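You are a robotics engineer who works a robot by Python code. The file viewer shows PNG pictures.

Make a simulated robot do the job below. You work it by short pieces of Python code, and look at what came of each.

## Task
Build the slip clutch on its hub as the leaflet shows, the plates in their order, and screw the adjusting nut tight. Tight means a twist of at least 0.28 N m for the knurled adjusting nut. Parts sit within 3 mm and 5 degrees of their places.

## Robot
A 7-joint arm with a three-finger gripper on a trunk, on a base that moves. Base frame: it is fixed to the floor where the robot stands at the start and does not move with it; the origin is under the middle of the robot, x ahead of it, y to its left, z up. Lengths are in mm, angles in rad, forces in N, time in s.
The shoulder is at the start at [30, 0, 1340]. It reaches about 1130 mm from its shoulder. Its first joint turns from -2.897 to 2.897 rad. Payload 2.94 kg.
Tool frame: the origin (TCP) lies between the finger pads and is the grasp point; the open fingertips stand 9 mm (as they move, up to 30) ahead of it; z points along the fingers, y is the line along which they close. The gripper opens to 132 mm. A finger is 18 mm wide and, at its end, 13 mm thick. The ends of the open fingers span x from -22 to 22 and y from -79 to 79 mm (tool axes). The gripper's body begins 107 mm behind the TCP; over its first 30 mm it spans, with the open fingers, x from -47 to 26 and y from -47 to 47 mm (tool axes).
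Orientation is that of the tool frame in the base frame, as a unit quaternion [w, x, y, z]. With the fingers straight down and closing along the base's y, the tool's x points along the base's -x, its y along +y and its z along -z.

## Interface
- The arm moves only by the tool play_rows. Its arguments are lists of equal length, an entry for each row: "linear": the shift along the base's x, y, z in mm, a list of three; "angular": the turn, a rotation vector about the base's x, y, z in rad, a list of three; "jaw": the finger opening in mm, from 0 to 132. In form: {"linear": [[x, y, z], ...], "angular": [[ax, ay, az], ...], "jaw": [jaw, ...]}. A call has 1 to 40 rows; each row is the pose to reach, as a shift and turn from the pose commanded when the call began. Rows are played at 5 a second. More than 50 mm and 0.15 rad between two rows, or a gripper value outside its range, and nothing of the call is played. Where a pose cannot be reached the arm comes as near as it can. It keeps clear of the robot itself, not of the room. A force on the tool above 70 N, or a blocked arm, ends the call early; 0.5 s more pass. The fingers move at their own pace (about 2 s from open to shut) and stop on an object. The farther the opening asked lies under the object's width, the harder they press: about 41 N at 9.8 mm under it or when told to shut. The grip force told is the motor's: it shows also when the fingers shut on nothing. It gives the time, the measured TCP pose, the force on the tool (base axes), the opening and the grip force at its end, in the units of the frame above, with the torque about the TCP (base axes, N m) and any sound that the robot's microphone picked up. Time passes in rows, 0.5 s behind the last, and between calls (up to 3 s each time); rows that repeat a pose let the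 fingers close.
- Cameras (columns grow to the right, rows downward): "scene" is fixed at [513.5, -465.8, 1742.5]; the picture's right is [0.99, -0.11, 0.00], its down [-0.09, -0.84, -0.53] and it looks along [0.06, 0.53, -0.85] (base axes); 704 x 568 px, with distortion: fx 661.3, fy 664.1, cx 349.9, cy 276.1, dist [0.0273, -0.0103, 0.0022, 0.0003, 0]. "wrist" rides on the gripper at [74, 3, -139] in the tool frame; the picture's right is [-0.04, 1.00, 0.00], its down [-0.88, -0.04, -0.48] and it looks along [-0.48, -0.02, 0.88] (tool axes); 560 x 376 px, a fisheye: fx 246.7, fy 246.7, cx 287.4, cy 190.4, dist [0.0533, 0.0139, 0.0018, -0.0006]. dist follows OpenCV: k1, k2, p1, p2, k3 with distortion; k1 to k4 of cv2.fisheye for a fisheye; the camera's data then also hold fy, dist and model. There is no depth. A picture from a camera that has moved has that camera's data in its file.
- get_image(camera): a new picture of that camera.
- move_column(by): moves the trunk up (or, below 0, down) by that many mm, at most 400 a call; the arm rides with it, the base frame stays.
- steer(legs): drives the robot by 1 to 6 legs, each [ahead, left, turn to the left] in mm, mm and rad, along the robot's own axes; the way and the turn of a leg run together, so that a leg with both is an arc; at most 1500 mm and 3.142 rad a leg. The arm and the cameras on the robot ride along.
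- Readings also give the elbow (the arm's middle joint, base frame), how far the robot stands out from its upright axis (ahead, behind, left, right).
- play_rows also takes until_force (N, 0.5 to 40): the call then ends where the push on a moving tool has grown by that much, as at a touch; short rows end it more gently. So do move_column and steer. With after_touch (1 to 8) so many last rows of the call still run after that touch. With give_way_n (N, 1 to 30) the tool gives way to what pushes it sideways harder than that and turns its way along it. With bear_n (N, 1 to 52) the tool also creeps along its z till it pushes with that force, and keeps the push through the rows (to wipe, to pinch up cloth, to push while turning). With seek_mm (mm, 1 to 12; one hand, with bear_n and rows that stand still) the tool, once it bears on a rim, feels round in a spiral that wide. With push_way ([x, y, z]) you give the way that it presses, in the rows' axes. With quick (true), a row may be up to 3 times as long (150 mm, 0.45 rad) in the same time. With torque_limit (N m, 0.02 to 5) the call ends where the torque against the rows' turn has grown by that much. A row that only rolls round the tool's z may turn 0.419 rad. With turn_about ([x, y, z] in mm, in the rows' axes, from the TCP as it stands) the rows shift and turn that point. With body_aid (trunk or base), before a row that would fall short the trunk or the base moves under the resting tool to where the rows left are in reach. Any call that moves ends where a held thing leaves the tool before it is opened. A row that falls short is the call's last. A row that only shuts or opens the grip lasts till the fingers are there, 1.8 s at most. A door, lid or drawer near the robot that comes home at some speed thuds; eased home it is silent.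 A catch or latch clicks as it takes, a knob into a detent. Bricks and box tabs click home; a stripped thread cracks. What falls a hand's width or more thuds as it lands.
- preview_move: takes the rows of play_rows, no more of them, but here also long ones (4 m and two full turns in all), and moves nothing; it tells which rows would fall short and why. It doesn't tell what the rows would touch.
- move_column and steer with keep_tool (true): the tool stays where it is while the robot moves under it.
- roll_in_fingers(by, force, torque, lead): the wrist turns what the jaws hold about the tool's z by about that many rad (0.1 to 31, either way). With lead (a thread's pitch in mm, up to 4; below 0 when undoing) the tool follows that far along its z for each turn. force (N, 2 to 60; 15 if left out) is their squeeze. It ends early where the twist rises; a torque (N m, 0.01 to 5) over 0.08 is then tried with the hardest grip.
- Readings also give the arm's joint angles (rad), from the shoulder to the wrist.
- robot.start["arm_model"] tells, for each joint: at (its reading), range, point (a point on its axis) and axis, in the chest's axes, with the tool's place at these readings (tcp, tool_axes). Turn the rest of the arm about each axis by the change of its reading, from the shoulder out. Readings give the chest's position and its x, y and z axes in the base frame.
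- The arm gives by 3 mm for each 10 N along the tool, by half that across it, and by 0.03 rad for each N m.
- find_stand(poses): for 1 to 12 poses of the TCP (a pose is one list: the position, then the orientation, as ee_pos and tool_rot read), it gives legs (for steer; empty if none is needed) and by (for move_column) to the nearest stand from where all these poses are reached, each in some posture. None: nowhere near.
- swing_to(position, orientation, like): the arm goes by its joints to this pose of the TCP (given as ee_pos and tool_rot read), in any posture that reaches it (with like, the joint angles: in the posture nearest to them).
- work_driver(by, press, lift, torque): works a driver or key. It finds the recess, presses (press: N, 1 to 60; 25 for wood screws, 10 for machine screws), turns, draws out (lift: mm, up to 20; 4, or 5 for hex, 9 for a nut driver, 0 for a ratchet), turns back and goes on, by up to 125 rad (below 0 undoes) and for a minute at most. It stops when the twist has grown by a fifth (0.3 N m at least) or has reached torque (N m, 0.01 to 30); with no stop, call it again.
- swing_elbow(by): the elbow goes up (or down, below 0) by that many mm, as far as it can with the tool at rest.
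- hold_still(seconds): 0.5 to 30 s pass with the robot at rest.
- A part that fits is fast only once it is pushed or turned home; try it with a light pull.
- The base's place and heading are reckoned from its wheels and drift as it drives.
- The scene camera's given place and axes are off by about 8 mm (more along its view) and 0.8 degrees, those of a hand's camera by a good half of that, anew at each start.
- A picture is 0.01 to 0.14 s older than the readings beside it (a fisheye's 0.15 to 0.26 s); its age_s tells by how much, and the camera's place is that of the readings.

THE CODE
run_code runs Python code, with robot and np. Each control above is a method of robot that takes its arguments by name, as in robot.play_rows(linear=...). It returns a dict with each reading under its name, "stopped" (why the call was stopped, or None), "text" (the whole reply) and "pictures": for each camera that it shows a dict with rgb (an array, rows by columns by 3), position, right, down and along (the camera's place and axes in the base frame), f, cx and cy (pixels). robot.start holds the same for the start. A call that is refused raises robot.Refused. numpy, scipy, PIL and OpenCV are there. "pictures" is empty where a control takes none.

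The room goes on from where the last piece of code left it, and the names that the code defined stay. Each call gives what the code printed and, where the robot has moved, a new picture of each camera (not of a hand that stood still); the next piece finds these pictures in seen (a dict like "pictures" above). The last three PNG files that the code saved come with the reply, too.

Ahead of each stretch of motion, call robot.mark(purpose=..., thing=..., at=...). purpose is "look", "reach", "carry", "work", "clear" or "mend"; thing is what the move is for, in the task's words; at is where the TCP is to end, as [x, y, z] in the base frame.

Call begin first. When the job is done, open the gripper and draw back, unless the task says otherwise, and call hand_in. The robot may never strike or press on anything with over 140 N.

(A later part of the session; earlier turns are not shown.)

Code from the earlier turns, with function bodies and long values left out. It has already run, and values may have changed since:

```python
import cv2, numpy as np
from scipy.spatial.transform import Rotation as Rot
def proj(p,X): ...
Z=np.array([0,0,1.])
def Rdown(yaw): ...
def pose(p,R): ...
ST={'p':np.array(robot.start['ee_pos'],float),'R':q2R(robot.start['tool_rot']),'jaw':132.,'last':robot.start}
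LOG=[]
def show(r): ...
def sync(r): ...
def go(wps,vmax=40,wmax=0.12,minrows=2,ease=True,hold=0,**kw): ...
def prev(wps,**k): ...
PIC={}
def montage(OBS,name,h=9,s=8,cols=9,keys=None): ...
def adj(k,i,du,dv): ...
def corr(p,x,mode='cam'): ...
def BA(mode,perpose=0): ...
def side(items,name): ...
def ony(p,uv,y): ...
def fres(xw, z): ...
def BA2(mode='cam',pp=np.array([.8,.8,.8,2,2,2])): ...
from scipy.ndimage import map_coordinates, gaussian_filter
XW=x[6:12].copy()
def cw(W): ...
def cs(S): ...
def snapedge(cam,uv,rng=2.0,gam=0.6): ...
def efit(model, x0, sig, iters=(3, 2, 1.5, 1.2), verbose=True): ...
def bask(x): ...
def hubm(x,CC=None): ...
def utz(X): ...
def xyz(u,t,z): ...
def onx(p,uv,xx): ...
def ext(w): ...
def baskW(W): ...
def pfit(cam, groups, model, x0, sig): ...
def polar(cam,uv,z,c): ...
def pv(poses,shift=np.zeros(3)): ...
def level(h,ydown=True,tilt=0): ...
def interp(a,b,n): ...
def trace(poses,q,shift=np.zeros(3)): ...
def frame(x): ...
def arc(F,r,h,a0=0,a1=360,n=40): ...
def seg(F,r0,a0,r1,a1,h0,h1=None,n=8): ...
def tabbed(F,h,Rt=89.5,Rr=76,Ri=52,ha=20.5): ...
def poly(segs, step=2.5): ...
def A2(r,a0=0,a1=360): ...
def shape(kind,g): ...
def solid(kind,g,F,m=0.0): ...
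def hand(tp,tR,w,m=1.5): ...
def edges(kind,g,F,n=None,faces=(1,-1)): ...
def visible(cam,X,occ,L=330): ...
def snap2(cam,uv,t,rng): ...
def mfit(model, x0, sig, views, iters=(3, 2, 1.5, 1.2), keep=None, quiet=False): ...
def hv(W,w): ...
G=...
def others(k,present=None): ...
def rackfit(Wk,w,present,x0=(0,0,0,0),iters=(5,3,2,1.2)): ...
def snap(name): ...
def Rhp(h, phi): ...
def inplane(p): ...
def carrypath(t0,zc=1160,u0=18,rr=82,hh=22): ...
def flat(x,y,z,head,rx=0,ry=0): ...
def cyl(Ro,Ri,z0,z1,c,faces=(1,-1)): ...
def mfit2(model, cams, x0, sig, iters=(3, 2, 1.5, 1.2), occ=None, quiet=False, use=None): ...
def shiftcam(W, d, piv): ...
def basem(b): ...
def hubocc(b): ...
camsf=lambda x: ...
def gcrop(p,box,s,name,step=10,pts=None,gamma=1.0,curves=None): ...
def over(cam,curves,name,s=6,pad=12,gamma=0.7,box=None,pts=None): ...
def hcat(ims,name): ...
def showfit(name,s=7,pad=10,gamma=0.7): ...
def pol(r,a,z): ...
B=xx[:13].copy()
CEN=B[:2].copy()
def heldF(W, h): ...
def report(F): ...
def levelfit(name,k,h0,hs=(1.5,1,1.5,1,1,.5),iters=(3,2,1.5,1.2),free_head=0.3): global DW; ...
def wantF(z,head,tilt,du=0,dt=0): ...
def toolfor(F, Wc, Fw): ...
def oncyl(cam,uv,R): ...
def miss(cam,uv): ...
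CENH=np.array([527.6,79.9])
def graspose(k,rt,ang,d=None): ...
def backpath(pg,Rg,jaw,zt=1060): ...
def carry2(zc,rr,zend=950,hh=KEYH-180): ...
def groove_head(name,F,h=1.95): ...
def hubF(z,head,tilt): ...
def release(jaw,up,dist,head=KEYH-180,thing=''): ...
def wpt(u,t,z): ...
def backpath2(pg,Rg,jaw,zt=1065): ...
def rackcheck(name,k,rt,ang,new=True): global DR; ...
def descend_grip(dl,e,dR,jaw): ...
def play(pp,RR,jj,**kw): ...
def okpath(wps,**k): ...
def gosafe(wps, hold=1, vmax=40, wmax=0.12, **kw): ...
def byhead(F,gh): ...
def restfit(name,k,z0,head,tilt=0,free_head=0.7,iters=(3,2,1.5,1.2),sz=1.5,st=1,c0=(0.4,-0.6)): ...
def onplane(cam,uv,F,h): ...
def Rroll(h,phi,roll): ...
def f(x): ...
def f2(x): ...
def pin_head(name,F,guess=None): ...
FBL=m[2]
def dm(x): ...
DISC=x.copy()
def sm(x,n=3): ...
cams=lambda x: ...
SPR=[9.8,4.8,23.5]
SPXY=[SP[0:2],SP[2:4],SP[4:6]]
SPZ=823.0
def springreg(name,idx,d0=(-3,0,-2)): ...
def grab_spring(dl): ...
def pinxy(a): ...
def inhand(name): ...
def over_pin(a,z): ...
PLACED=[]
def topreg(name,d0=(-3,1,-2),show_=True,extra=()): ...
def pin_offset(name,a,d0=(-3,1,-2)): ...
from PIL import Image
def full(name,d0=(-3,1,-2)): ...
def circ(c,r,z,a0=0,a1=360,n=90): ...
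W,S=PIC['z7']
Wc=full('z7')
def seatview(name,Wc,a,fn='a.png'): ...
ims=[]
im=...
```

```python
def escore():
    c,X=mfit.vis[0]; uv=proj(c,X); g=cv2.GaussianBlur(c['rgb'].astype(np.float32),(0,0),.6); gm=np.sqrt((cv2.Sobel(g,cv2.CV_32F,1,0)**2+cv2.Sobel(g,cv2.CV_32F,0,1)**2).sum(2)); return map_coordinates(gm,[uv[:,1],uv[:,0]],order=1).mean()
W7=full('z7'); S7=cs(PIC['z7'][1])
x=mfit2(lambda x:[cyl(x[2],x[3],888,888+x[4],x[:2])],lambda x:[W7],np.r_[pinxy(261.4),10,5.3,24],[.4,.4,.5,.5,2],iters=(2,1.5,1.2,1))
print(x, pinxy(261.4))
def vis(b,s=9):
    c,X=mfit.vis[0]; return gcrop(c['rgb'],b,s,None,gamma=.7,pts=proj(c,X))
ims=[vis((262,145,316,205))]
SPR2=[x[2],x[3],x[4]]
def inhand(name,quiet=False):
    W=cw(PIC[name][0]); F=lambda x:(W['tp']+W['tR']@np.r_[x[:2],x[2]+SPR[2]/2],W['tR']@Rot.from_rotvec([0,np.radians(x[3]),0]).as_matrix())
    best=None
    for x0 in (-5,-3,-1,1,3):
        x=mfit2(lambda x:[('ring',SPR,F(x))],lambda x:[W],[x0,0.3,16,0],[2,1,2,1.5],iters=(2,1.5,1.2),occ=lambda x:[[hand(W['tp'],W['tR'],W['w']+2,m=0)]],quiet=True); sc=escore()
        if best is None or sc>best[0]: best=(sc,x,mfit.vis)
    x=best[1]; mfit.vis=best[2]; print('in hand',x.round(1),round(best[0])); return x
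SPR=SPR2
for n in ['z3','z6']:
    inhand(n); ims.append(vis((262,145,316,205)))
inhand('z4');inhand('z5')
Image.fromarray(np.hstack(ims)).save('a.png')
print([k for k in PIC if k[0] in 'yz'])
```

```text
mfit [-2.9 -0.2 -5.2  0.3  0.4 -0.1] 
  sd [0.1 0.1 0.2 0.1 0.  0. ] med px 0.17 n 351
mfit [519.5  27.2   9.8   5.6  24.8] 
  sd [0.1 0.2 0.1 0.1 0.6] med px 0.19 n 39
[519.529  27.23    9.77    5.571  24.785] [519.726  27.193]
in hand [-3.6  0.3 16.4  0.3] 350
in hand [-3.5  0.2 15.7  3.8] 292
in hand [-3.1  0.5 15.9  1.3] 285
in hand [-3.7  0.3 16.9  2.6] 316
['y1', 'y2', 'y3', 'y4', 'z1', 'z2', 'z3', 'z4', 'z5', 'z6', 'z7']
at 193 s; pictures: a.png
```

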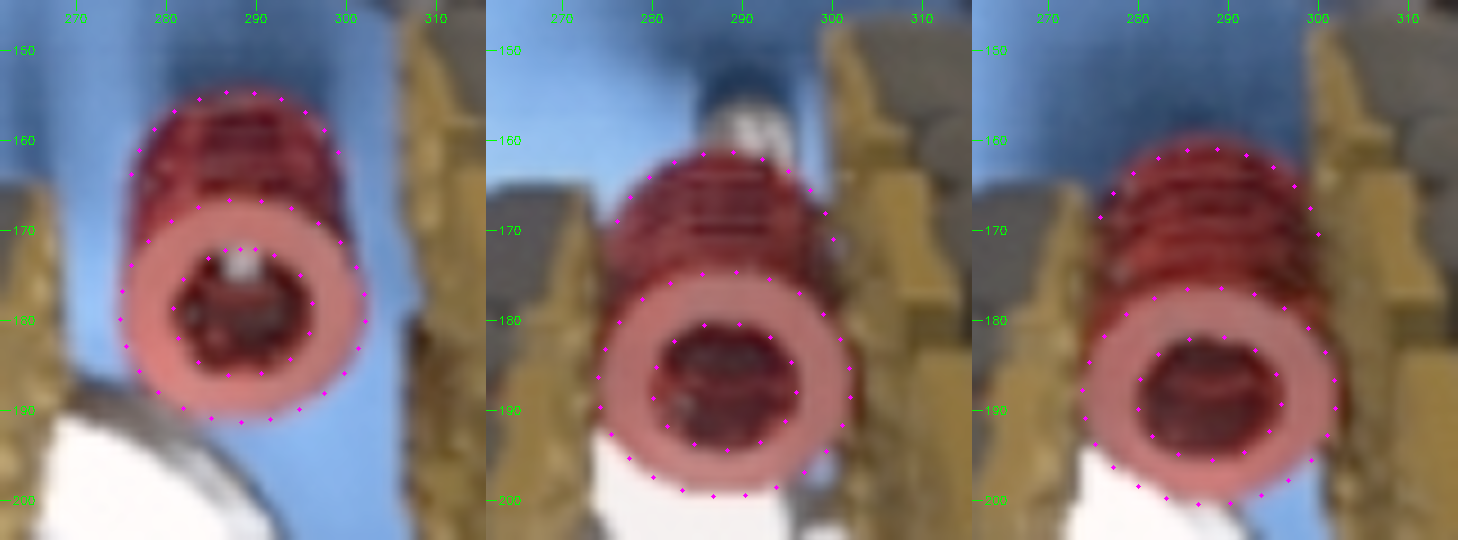

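```python
SPR=[9.8,5.55,24.7]
print(PIC['z1'][0]['tp'],PIC['z2'][0]['tp'],PIC['z2'][0]['w'])
d=springreg('z1',[0,1,2]); showfit('a.png',s=5)
inhand('z2'); Image.fromarray(vis((250,135,330,215))).save('b.png')
print(SPXY,SPZ)
for r in LOG[-12:]: print(r['clock'],r['ee_pos'],r['gripper_width'],r['contact_force'])
```

```text
[656.375 306.211 885.16 ] [656.2   301.229 844.416] 19.4
shift [-0.9  0.4 -4.3] spring [-0.1  0. ] top from tool [ -2.   -2.8 -57.9]
in hand [-3.3  0.4 16.1  0.7] 189
[array([653.526, 303.881]), array([629.079, 371.413]), array([612.699, 413.633])] 823.0
169.3 [466.2, 53.3, 921.6] 8.4 [0.2, 0.5, -8.3]
170.4 [465.0, 49.6, 918.1] 8.4 [-0.4, 0.6, -9.0]
172.2 [465.4, 51.7, 911.2] 8.4 [0.5, 0.2, -5.4]
175.6 [410.1, 27.7, 910.8] 12.7 [-0.4, -0.2, -0.2]
180.3 [659.0, 307.6, 885.5] 35.1 [0.3, -0.1, 0.8]
183.3 [656.2, 302.0, 844.3] 32.0 [0.1, 0.2, -0.7]
184.4 [656.6, 302.2, 843.8] 19.4 [-0.2, -0.1, -0.1]
187.6 [524.1, 28.6, 959.1] 19.4 [0.1, 0.2, 0.6]
189.3 [520.4, 27.9, 944.5] 19.4 [0.3, 0.2, -0.6]
190.5 [522.5, 27.2, 943.0] 19.4 [-0.8, -0.9, 0.2]
192.0 [523.5, 26.4, 939.8] 19.4 [0.4, 0.2, 1.0]
192.9 [523.3, 26.2, 939.5] 27.3 [0.4, 0.7, -0.4]
at 193 s; pictures: a.png, b.png
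```

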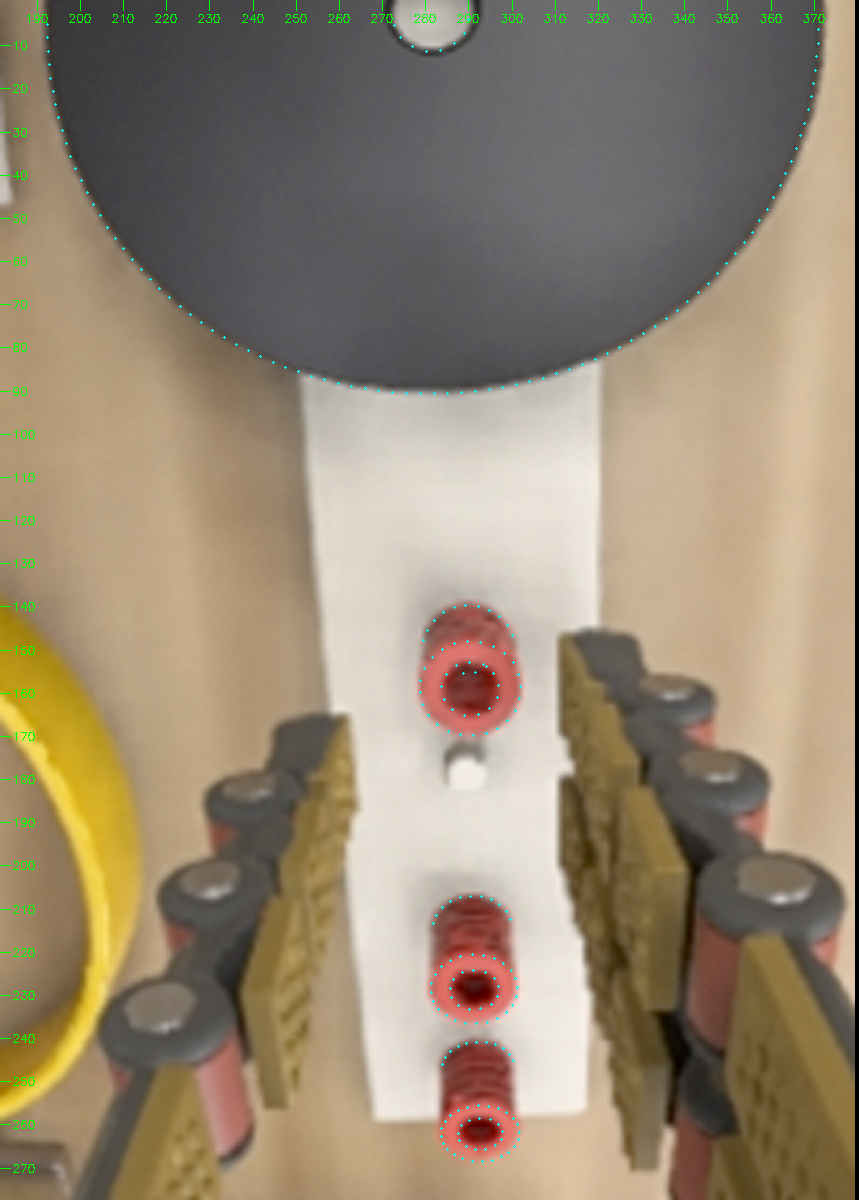

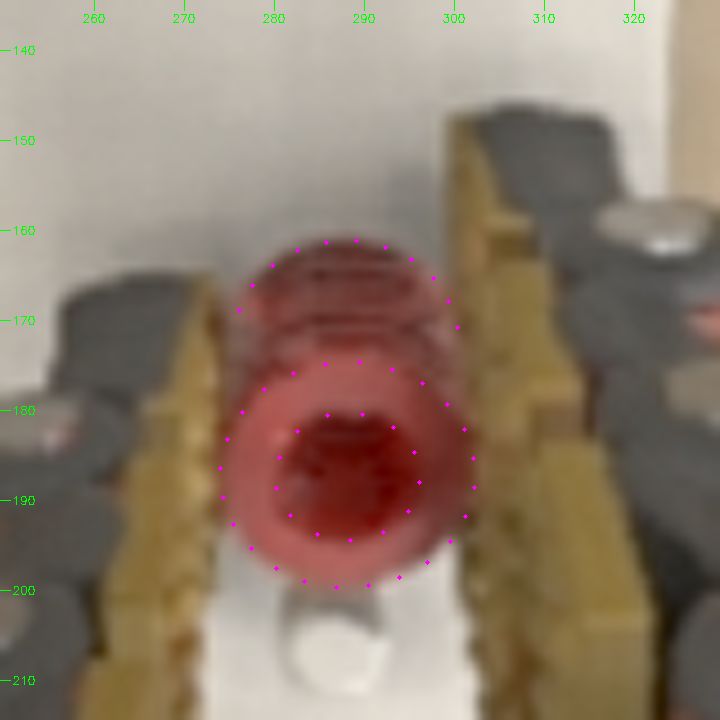

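```python
def full(name,d0=(-2,0,-3),held=True,quiet=False):
    W=cw(PIC[name][0]); w=W['w']; cams=lambda x:[shiftcam(W,x[:6],W['tp'])]
    c=FBL[0]
    model=lambda x:[('lugs',[B[3],B[4],B[5],B[7]-B[6]],flat(*CEN,(B[7]+B[6])/2,B[2]),(1,)),('key',G['blue'][1],flat(c[0],c[1],883.9,201.4),(1,)),('ring',[67.8,6.5,4],flat(DISC[0],DISC[1],816,0),(1,))]+[cyl(4.4,0,888,897.6,pinxy(a)) if a not in PLACED else cyl(9.8,5.55,888,912.7,pinxy(a)) for a in (261.4,141.4,21.4)]
    def occ(x):
        c=cams(x)[0]
        return [[hv(c,w),solid(*cyl(12,0,890,909,CENH)[:3]),solid(*cyl(32,0,870,894,CENH)[:3]),solid(*cyl(5.5,0,890,931,CENH)[:3])]+([solid('ring',[13,0,27],(c['tp']+c['tR']@[-1.5,0,28.3],c['tR']))] if held else [])]
    best=None
    for d in ((0,0,0),(3,0,0),(-3,0,0),(0,3,0),(0,-3,0)):
        x=mfit2(model,cams,np.r_[np.array(d0)+d,0.15,0.4,0],[4,4,4,.4,.4,.4],iters=(4,3,2,1.2,1),occ=occ,quiet=True); sc=escore()
        if best is None or sc>best[0]: best=(sc,x,mfit.vis)
    x=best[1]; mfit.vis=best[2]; print('reg',x.round(1),round(best[0]))
    return cams(x)[0]
def pin_offset(name,a):
    Wc=full(name); showfit('o1.png',s=5); ih=inhand(name); Image.fromarray(vis((250,135,330,215))).save('o2.png')
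    bot=Wc['tp']+Wc['tR']@np.r_[ih[0]+SPR[2]/2*np.radians(ih[3]),ih[1],ih[2]+SPR[2]]
    dl=np.r_[pinxy(a),888]-bot; print('seat from spring foot',dl.round(1)); return dl
p=ST['p'].copy(); tg=np.r_[SPXY[1]+[2,-0.5],885]
robot.mark(purpose='reach',thing='second red spring',at=np.r_[SPXY[1],843].round().tolist())
r=gosafe([(p+Z*22,None,27),(p+Z*48+(tg-p)*[.12,.12,0],Rdown(111),29),(np.r_[(p+(tg-p)*.5)[:2],975],Rdown(111),32),(tg+(p-tg)*[.1,.1,0]+Z*30,Rdown(111),32),(tg,Rdown(111),32)],vmax=38)
snap('aa1'); dl=springreg('aa1',[1,2]); showfit('a.png',s=5)
```

```text
path ok 0 1
t 197.3 pos [630.7, 370.7, 884.7] F [0.7, -0.4, 0.5] T [-0.02, 0.0, 0.01] w 31.4 g 0.0 stop None
   q [-0.403, 1.204, 0.171, 0.981, -0.007, 0.782, -1.522] cmd-meas [0.4 0.2 0.3] [ 0.35 -0.1   0.32]
   > joints allow a turn about the tool's z of: [4.538, -1.396]
shift [-1.6  0.4 -4.1] spring [-0.1 -0. ] top from tool [  0.6   0.2 -58. ]
at 197 s; pictures: scene, wrist, a.png
```

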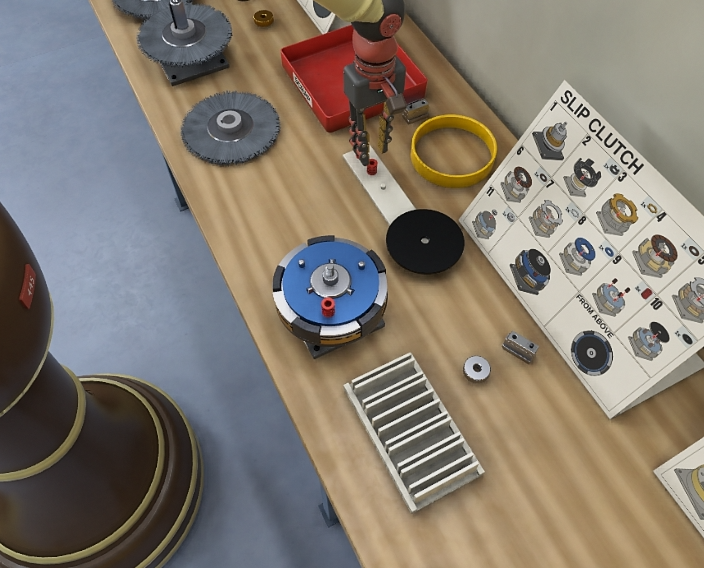

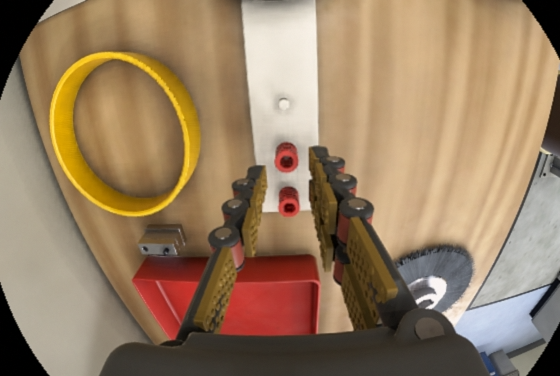

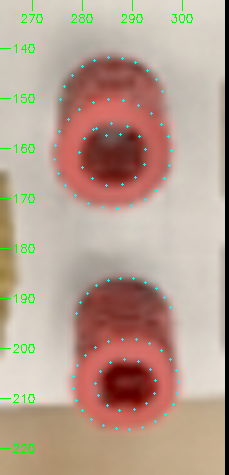

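```python
r=grab_spring(dl)
assert 17<r['gripper_width']<21
p=ST['p'].copy(); tg=np.r_[pinxy(141.4)+[2,-0.5],951]
robot.mark(purpose='carry',thing='second red spring',at=(tg-Z*18).round().tolist())
r=gosafe([(p+Z*25,None,13),(p+Z*105+(tg-p)*[.2,.2,0],None,13),(tg+(p-tg)*[.25,.25,0]+Z*28,None,13),(tg+(p-tg)*[.03,.03,0]+Z*12,None,13),(tg,None,13)],vmax=36)
snap('aa2'); dl=pin_offset('aa2',141.4)
```

```text
t 199.5 pos [631.5, 371.4, 842.9] F [-0.3, 0.2, -0.5] T [0.02, 0.01, 0.01] w 31.4 g 0.1 stop None
   q [-0.403, 1.292, 0.168, 0.911, -0.007, 0.77, -1.522] cmd-meas [ 0.5 -0.2  0.6] [ 0.44 -0.17  0.32]
   > joints allow a turn about the tool's z of: [4.538, -1.396]
t 200.6 pos [630.9, 370.8, 843.2] F [0.0, 0.1, -0.3] T [-0.01, 0.02, 0.02] w 19.8 g 20.6 stop None
   q [-0.401, 1.288, 0.169, 0.916, 0.003, 0.763, -1.531] cmd-meas [1.1 0.4 0.3] [ 0.03 -0.16  0.38]
   > mean force: [-0.12, 0.07, -0.01]
   > joints allow a turn about the tool's z of: [4.538, -1.396]
path ok 0 1
t 203.6 pos [488.4, 113.8, 952.2] F [-0.2, 0.0, 0.2] T [-0.04, -0.02, 0.02] w 19.8 g 21.0 stop None
   q [-0.079, 0.654, 0.45, 1.632, -0.009, 0.4, -1.843] cmd-meas [-0.8 -0.  -1.2] [ 0.09 -0.06  0.22]
   > joints allow a turn about the tool's z of: [4.712, -1.047]
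reg [ 0.6  2.1 -2.4  0.6  0.6 -0.1] 380
in hand [-0.9  0.3 16.2  0.2] 309
seat from spring foot [ -1.   -3.  -22.6]
at 204 s; pictures: scene, wrist, o1.png, o2.png
```

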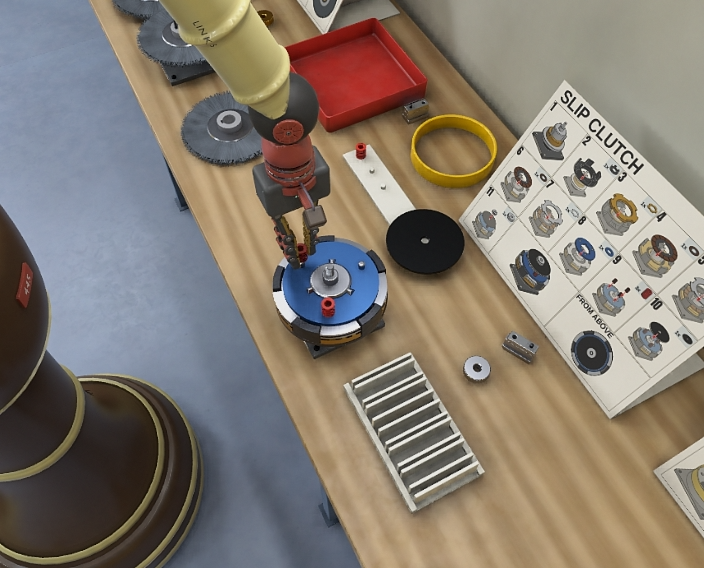

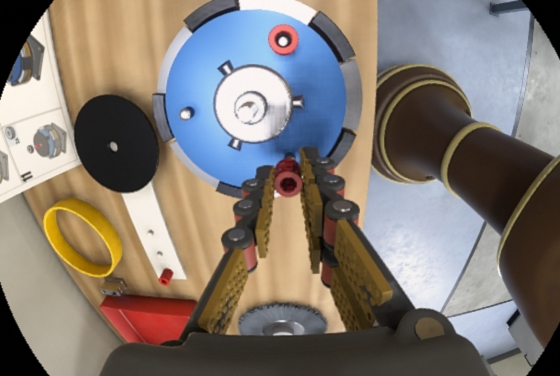

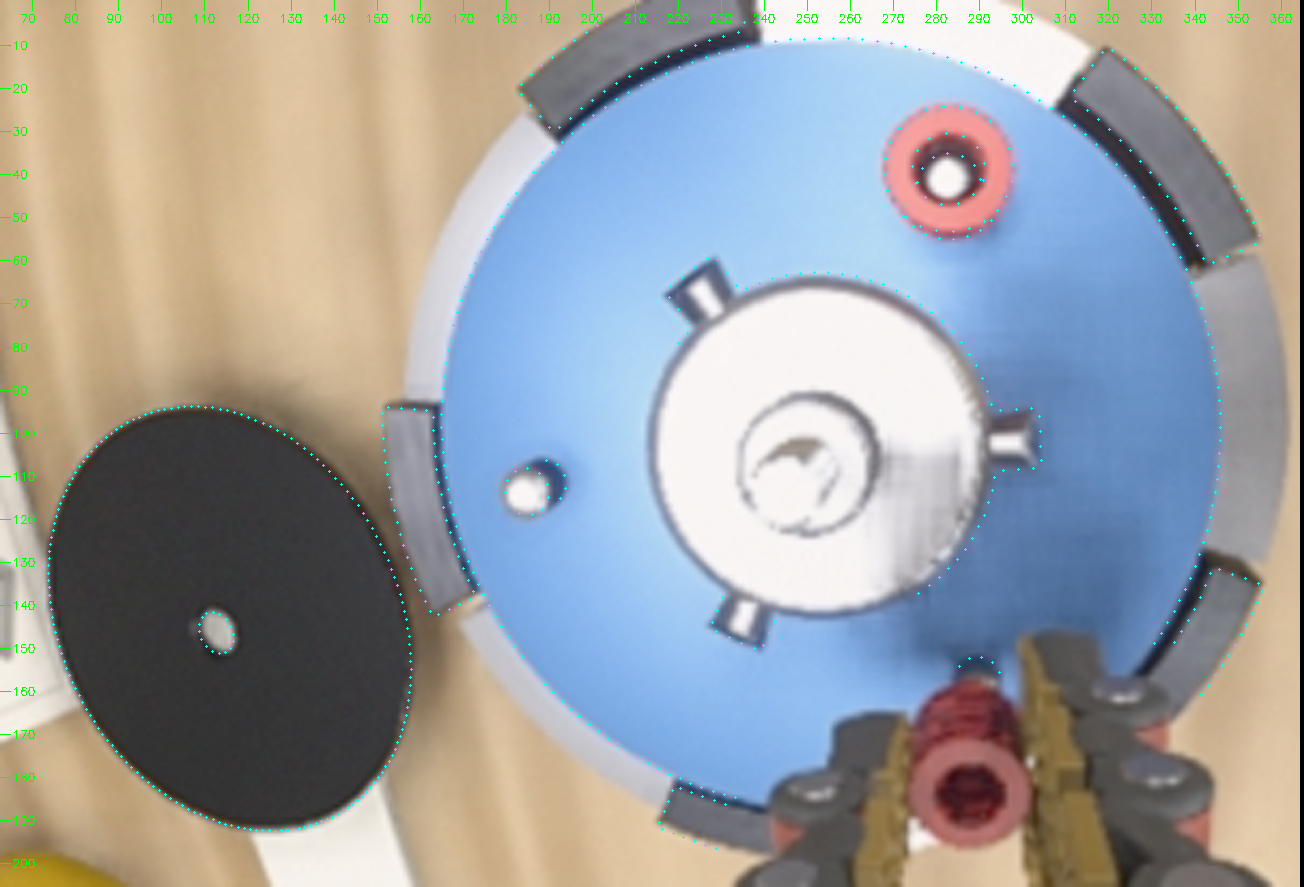

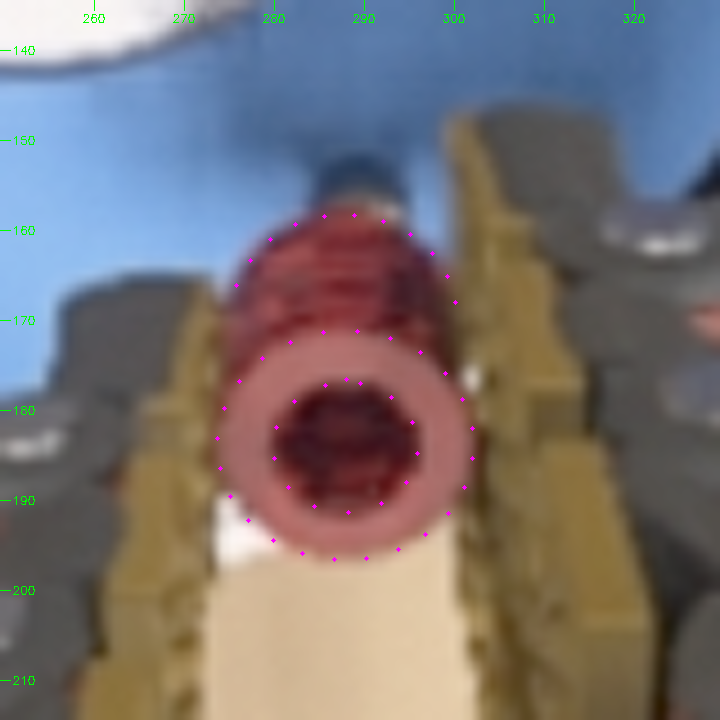

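```python
def seat_spring(dl,name,a):
    p=ST['p']+np.r_[dl[:2],0]
    r=go([(p+Z*(dl[2]+15.5),None,13)],vmax=5,hold=1)
    snap(name); d=pin_offset(name,a)
    if np.hypot(*d[:2])>2.5: return d
    p=ST['p']+np.r_[d[:2]*0.7,0]; z0=r['ee_pos'][2]
    r=go([(p-Z*2,None,13),(p+Z*(d[2]-1.5),None,13)],vmax=4,until_force=6)
    print('sank',z0-r['ee_pos'][2]); return d
d=seat_spring(dl,'aa3',141.4)
snap('aa4'); d=pin_offset('aa4',141.4)
```

```text
t 204.7 pos [486.6, 111.8, 945.0] F [-0.1, 0.3, -0.3] T [-0.02, 0.0, 0.01] w 19.8 g 20.6 stop None
   q [-0.073, 0.663, 0.457, 1.63, -0.01, 0.387, -1.847] cmd-meas [-0.  -1.  -1.1] [ 0.25 -0.04  0.22]
   > joints allow a turn about the tool's z of: [4.712, -1.047]
reg [-0.7  0.6 -4.3  0.4  0.6 -0.2] 383
in hand [-1.4  0.3 17.2  0.3] 315
seat from spring foot [  2.4   1.2 -11.7]
reg [-0.7  0.6 -4.3  0.4  0.6 -0.2] 375
in hand [-1.4  0.3 17.3  0.4] 309
seat from spring foot [  2.4   1.2 -11.6]
at 205 s; pictures: scene, wrist, o1.png, o2.png
```

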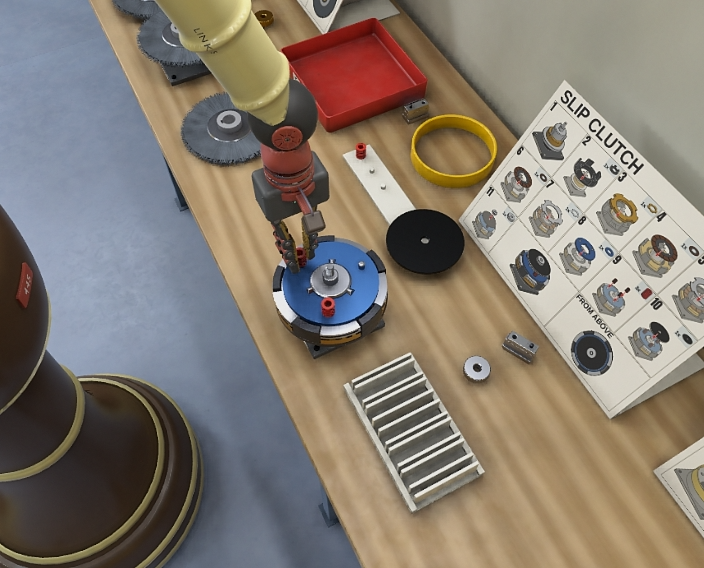

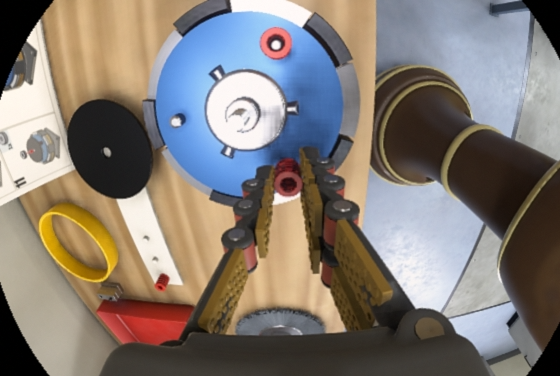

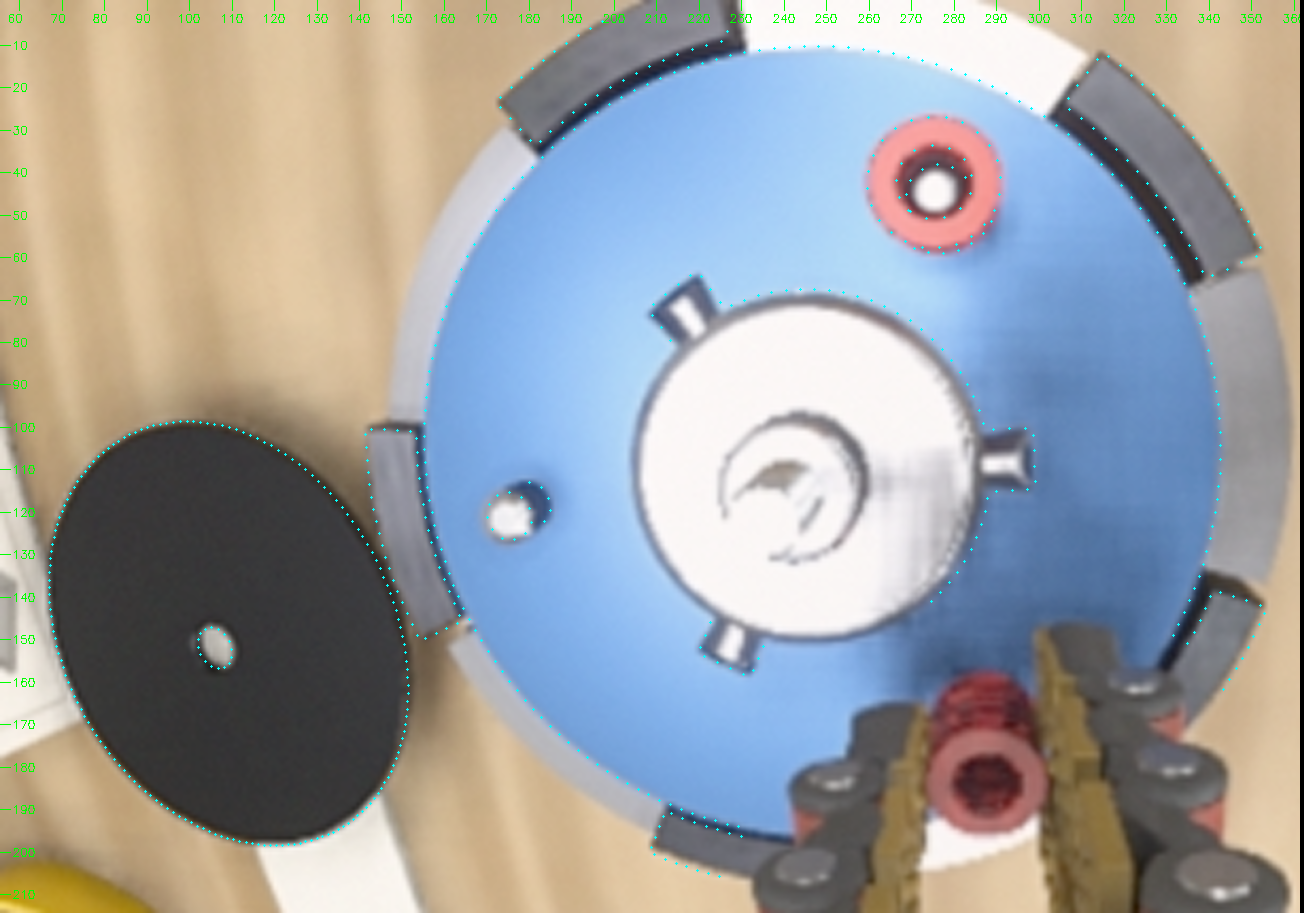

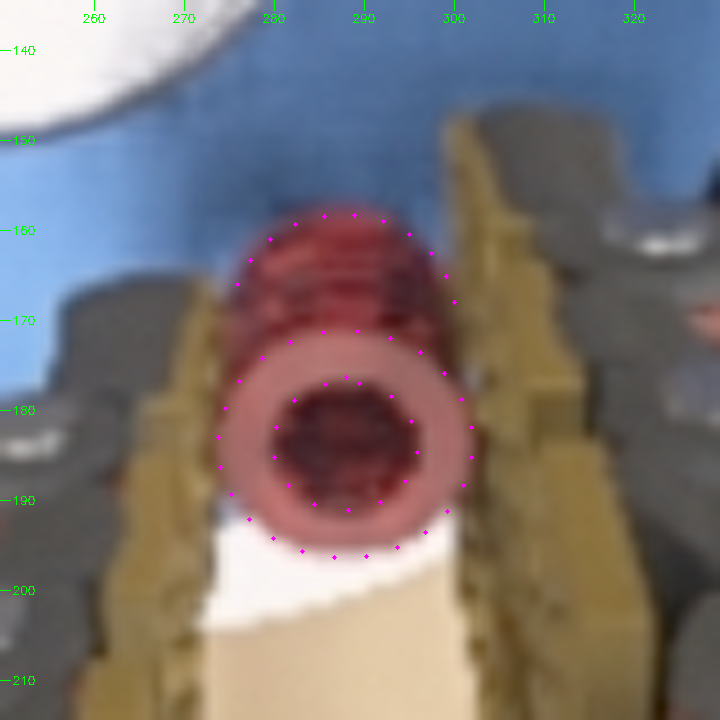

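```python
p=ST['p']+np.r_[d[:2]*0.85,0]; z0=ST['last']['ee_pos'][2]
r=go([(p,None,13),(p-Z*2,None,13),(p+Z*(d[2]-1.5),None,13)],vmax=3,until_force=6)
print('sank',z0-r['ee_pos'][2])
snap('aa5'); d=pin_offset('aa5',141.4)
```

```text
t 206.5 pos [487.9, 111.3, 939.9] F [0.7, 0.4, 0.1] T [0.03, -0.03, -0.01] w 19.1 g 20.3 stop stopped in row 6: the force on the tool changed by as much as was asked; the commanded pose now lies on the row's line, as far along as the tool got
   q [-0.072, 0.675, 0.457, 1.618, -0.009, 0.386, -1.85] cmd-meas [ 0.8  0.5 -9.1] [ 0.09 -0.06  0.22]
   > joints allow a turn about the tool's z of: [4.712, -1.047]
   > stopped in row 6: the force on the tool changed by as much as was asked; the commanded pose now lies on the row's line, as far along as the tool got
sank 5.100000000000023
reg [-0.3  0.7 -4.   0.4  0.5 -0.2] 397
in hand [-1.2  0.2 16.5 -3.9] 263
seat from spring foot [-0.6  0.2 -7.2]
at 206 s; pictures: scene, wrist, o1.png, o2.png
```

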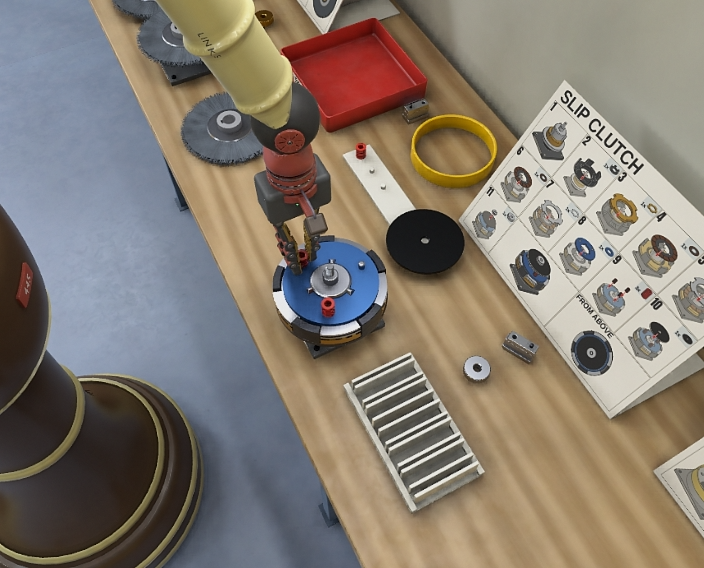

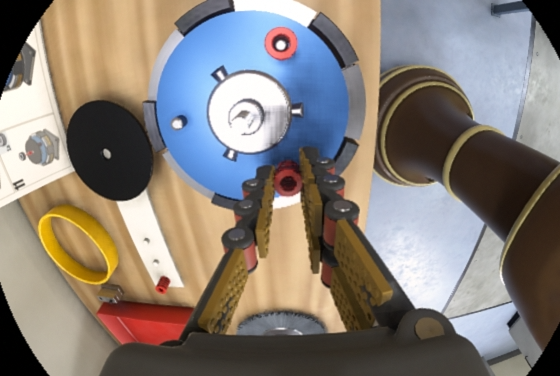

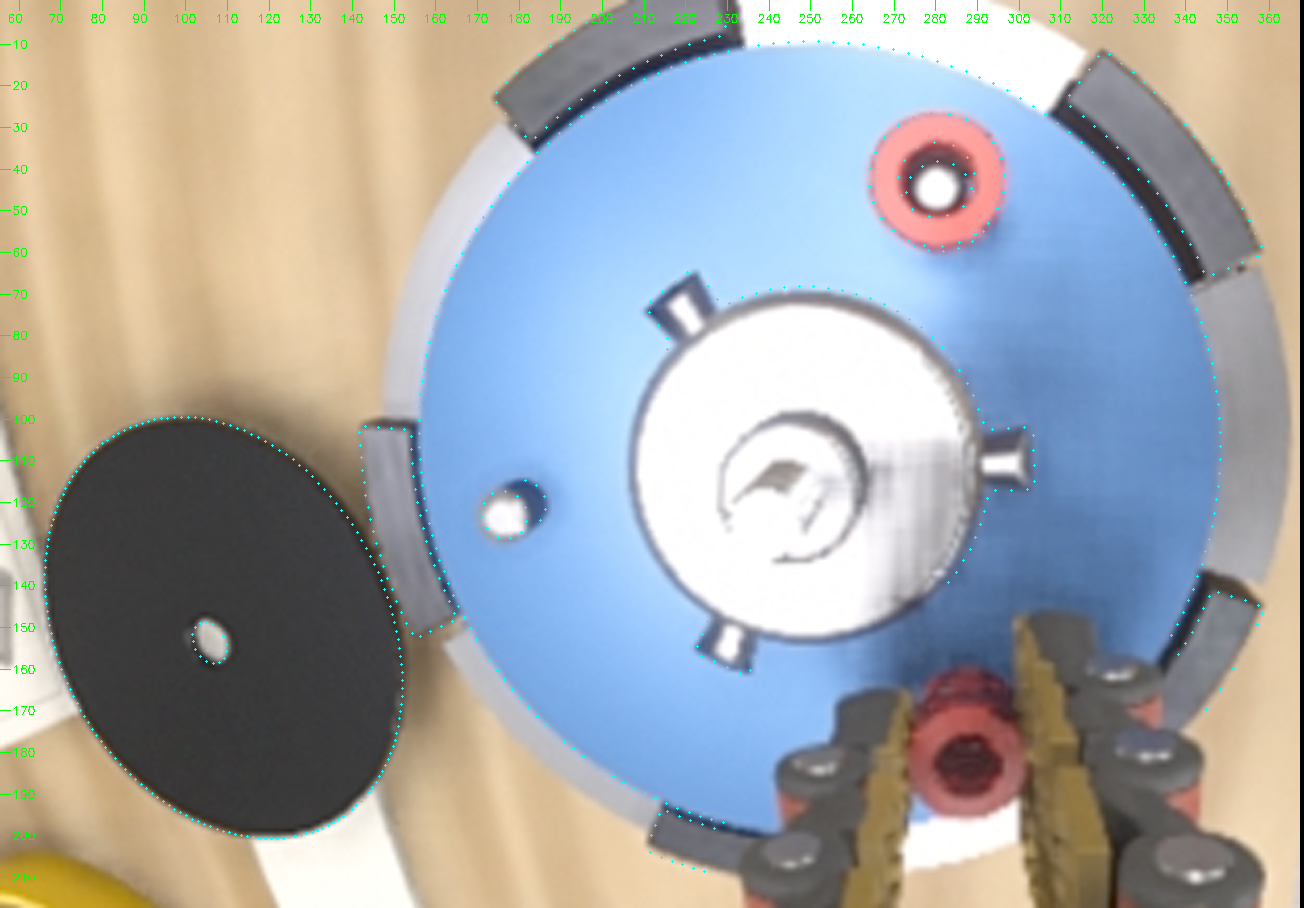

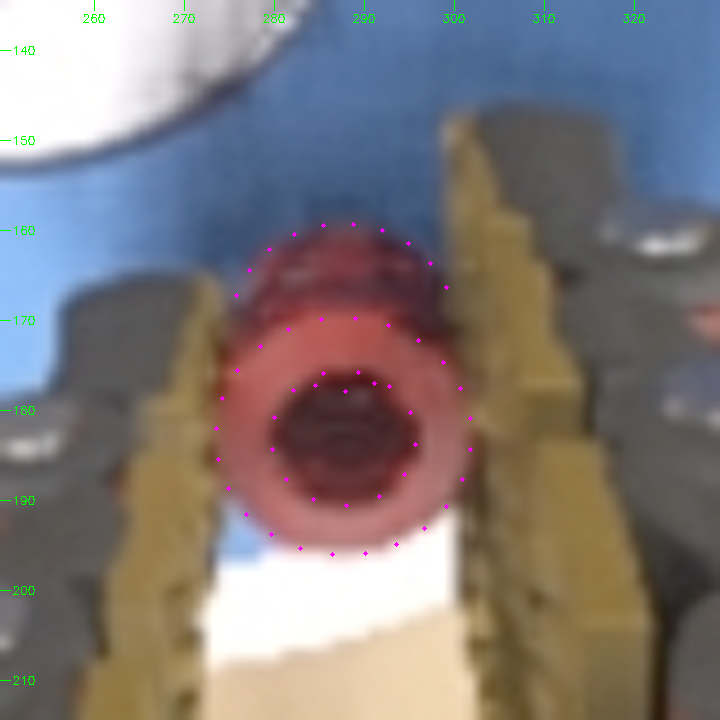

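```python
robot.mark(purpose='clear',thing='second red spring',at=ST['p'].round().tolist())
r=play([ST['p']]*2,[ST['R']]*2,[27]*2)
snap('aa6'); PLACED.append(141.4); Wc=full('aa6',held=False)
def seatview(name,Wc,a,fn='a.png'):
    W=PIC[name][0]; c=proj(Wc,np.r_[pinxy(a),900][None])[0].round().astype(int); b=(c[0]-35,c[1]-35,c[0]+35,c[1]+35)
    gcrop(W['rgb'],b,12,fn,gamma=0.7,pts=np.vstack([proj(Wc,circ(pinxy(a),9.8,z,n=40)) for z in (888,912.7)]))
seatview('aa6',Wc,141.4)
```

```text
t 207.8 pos [487.7, 111.5, 939.7] F [0.4, 0.2, -0.3] T [0.0, -0.01, 0.01] w 27.3 g 0.1 stop None
   q [-0.073, 0.675, 0.457, 1.616, -0.012, 0.386, -1.847] cmd-meas [ 0.2 -0.2  0.2] [ 0.16  0.03 -0.  ]
   > mean force: [0.06, -0.12, -0.01]
   > joints allow a turn about the tool's z of: [4.712, -1.047]
reg [-0.9  0.3 -3.9  0.5  0.5 -0.2] 358
at 208 s; pictures: scene, wrist, a.png
```

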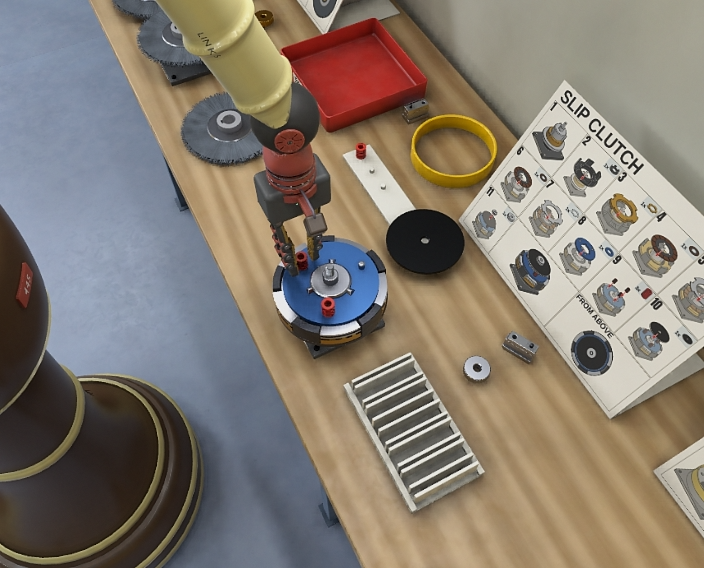

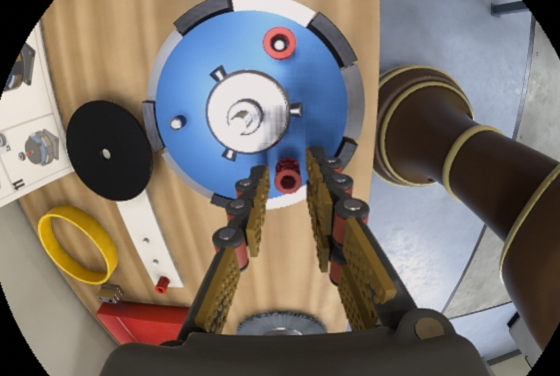

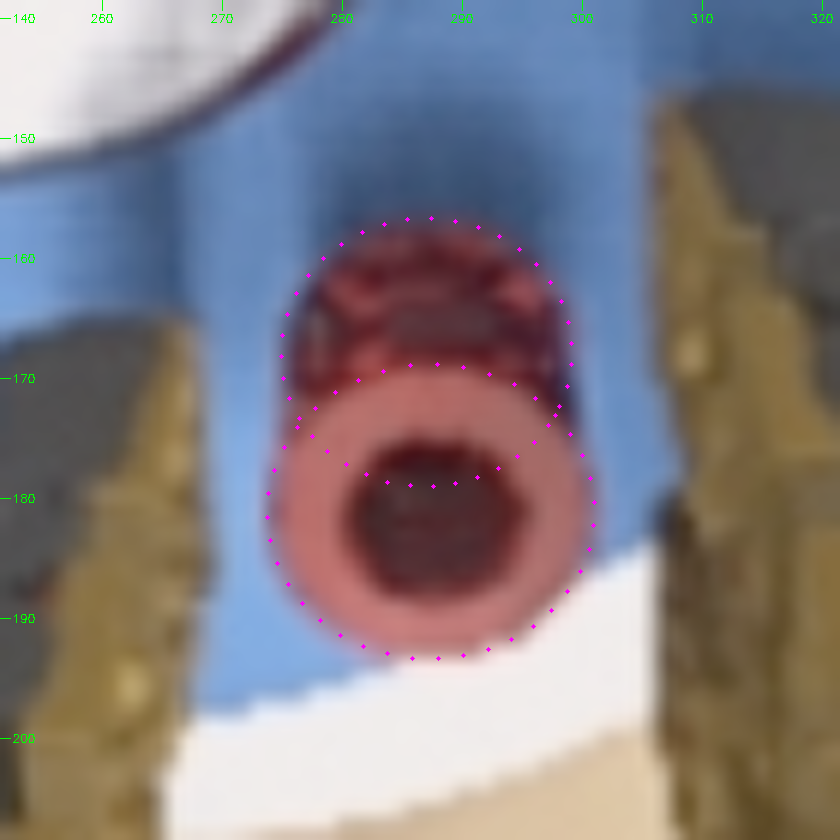

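```python
p=ST['p'].copy(); tg=np.r_[SPXY[2]+[2,-0.5],885]
robot.mark(purpose='reach',thing='third red spring',at=np.r_[SPXY[2],843].round().tolist())
r=gosafe([(p+Z*20,None,27),(p+Z*34+(tg-p)*[.12,.12,0],Rdown(111),29),(np.r_[(p+(tg-p)*.5)[:2],960],Rdown(111),32),(tg+(p-tg)*[.1,.1,0]+Z*28,Rdown(111),32),(tg,Rdown(111),32)],vmax=38)
snap('ab1'); dl=springreg('ab1',[2]); showfit('a.png',s=5)
```

```text
path ok 0 1
t 210.6 pos [614.9, 413.3, 885.4] F [-0.8, -0.6, 0.1] T [-0.05, -0.01, -0.01] w 32.3 g 0.1 stop None
   q [-0.461, 1.21, 0.206, 0.929, 0.0, 0.794, -1.477] cmd-meas [-0.2 -0.2 -0.4] [ 0.06 -0.32 -0.1 ]
   > joints allow a turn about the tool's z of: [4.363, -1.396]
shift [-4.3 -0.5 -3.8] spring [-0.  0.] top from tool [  1.8   2.2 -58.8]
at 211 s; pictures: scene, wrist, a.png
```

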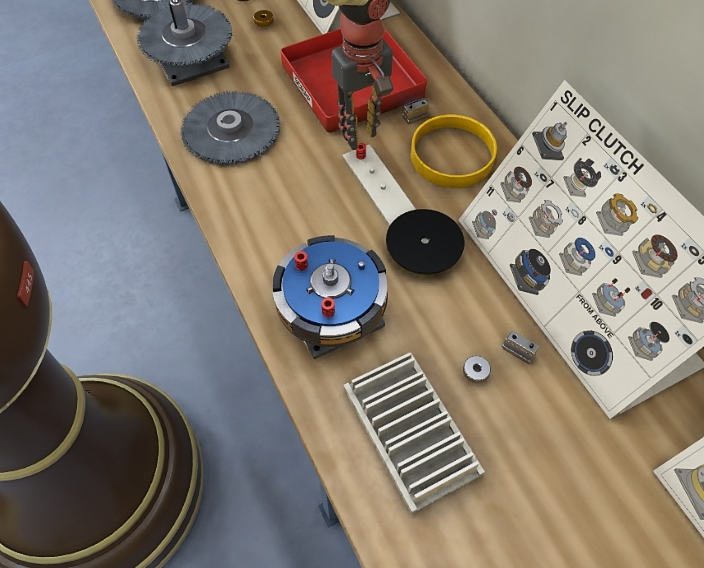

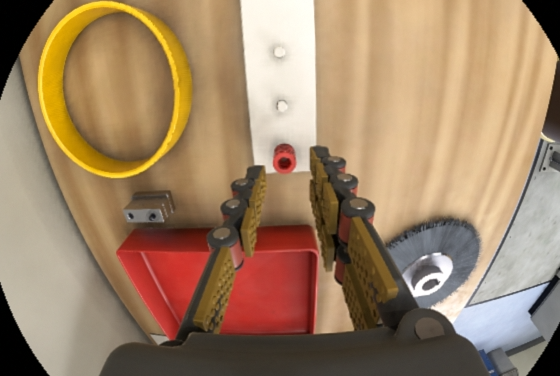

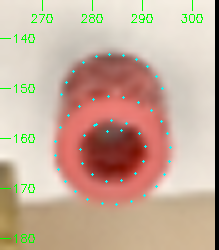

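```python
dl[:2]*=0.8
r=grab_spring(dl)
assert 17<r['gripper_width']<21
p=ST['p'].copy(); tg=np.r_[pinxy(21.4)+[1.5,-1],951]
robot.mark(purpose='carry',thing='third red spring',at=(tg-Z*18).round().tolist())
r=gosafe([(p+Z*25,None,13),(p+Z*105+(tg-p)*[.2,.2,0],None,13),(tg+(p-tg)*[.25,.25,0]+Z*28,None,13),(tg+(p-tg)*[.03,.03,0]+Z*12,None,13),(tg,None,13)],vmax=36)
snap('ab2'); dl=pin_offset('ab2',21.4)
```

```text
t 213.1 pos [618.2, 416.4, 841.8] F [-0.1, 0.2, 0.3] T [0.02, -0.02, 0.02] w 32.3 g 0.1 stop None
   q [-0.463, 1.309, 0.195, 0.848, 0.002, 0.784, -1.475] cmd-meas [-1.8 -1.4  0.9] [-0.06 -0.09 -0.1 ]
   > joints allow a turn about the tool's z of: [4.363, -1.396]
t 214.2 pos [615.5, 415.8, 840.8] F [-4.1, -0.3, 0.6] T [0.0, 0.14, -0.05] w 20.2 g 21.3 stop None
   q [-0.463, 1.316, 0.192, 0.843, 0.003, 0.794, -1.475] cmd-meas [ 0.9 -0.8  1.9] [ 0.18 -0.54 -0.1 ]
   > mean force: [-2.37, -0.52, 0.29]
   > joints allow a turn about the tool's z of: [4.363, -1.396]
path ok 0 1
t 217.4 pos [579.8, 101.2, 953.0] F [-0.4, 0.9, -0.4] T [0.03, 0.04, -0.01] w 20.2 g 21.7 stop None
   q [-0.045, 0.794, 0.401, 1.36, -0.002, 0.583, -1.892] cmd-meas [-0.2 -1.9 -2. ] [ 0.12 -0.22 -0.19]
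   > joints allow a turn about the tool's z of: [4.887, -1.047]
reg [-0.6 -0.5 -4.8  0.2  0.5 -0. ] 399
in hand [ 0.9  0.4 14.1  0.9] 298
seat from spring foot [  0.2  -0.3 -21.4]
at 217 s; pictures: scene, wrist, o1.png, o2.png
```

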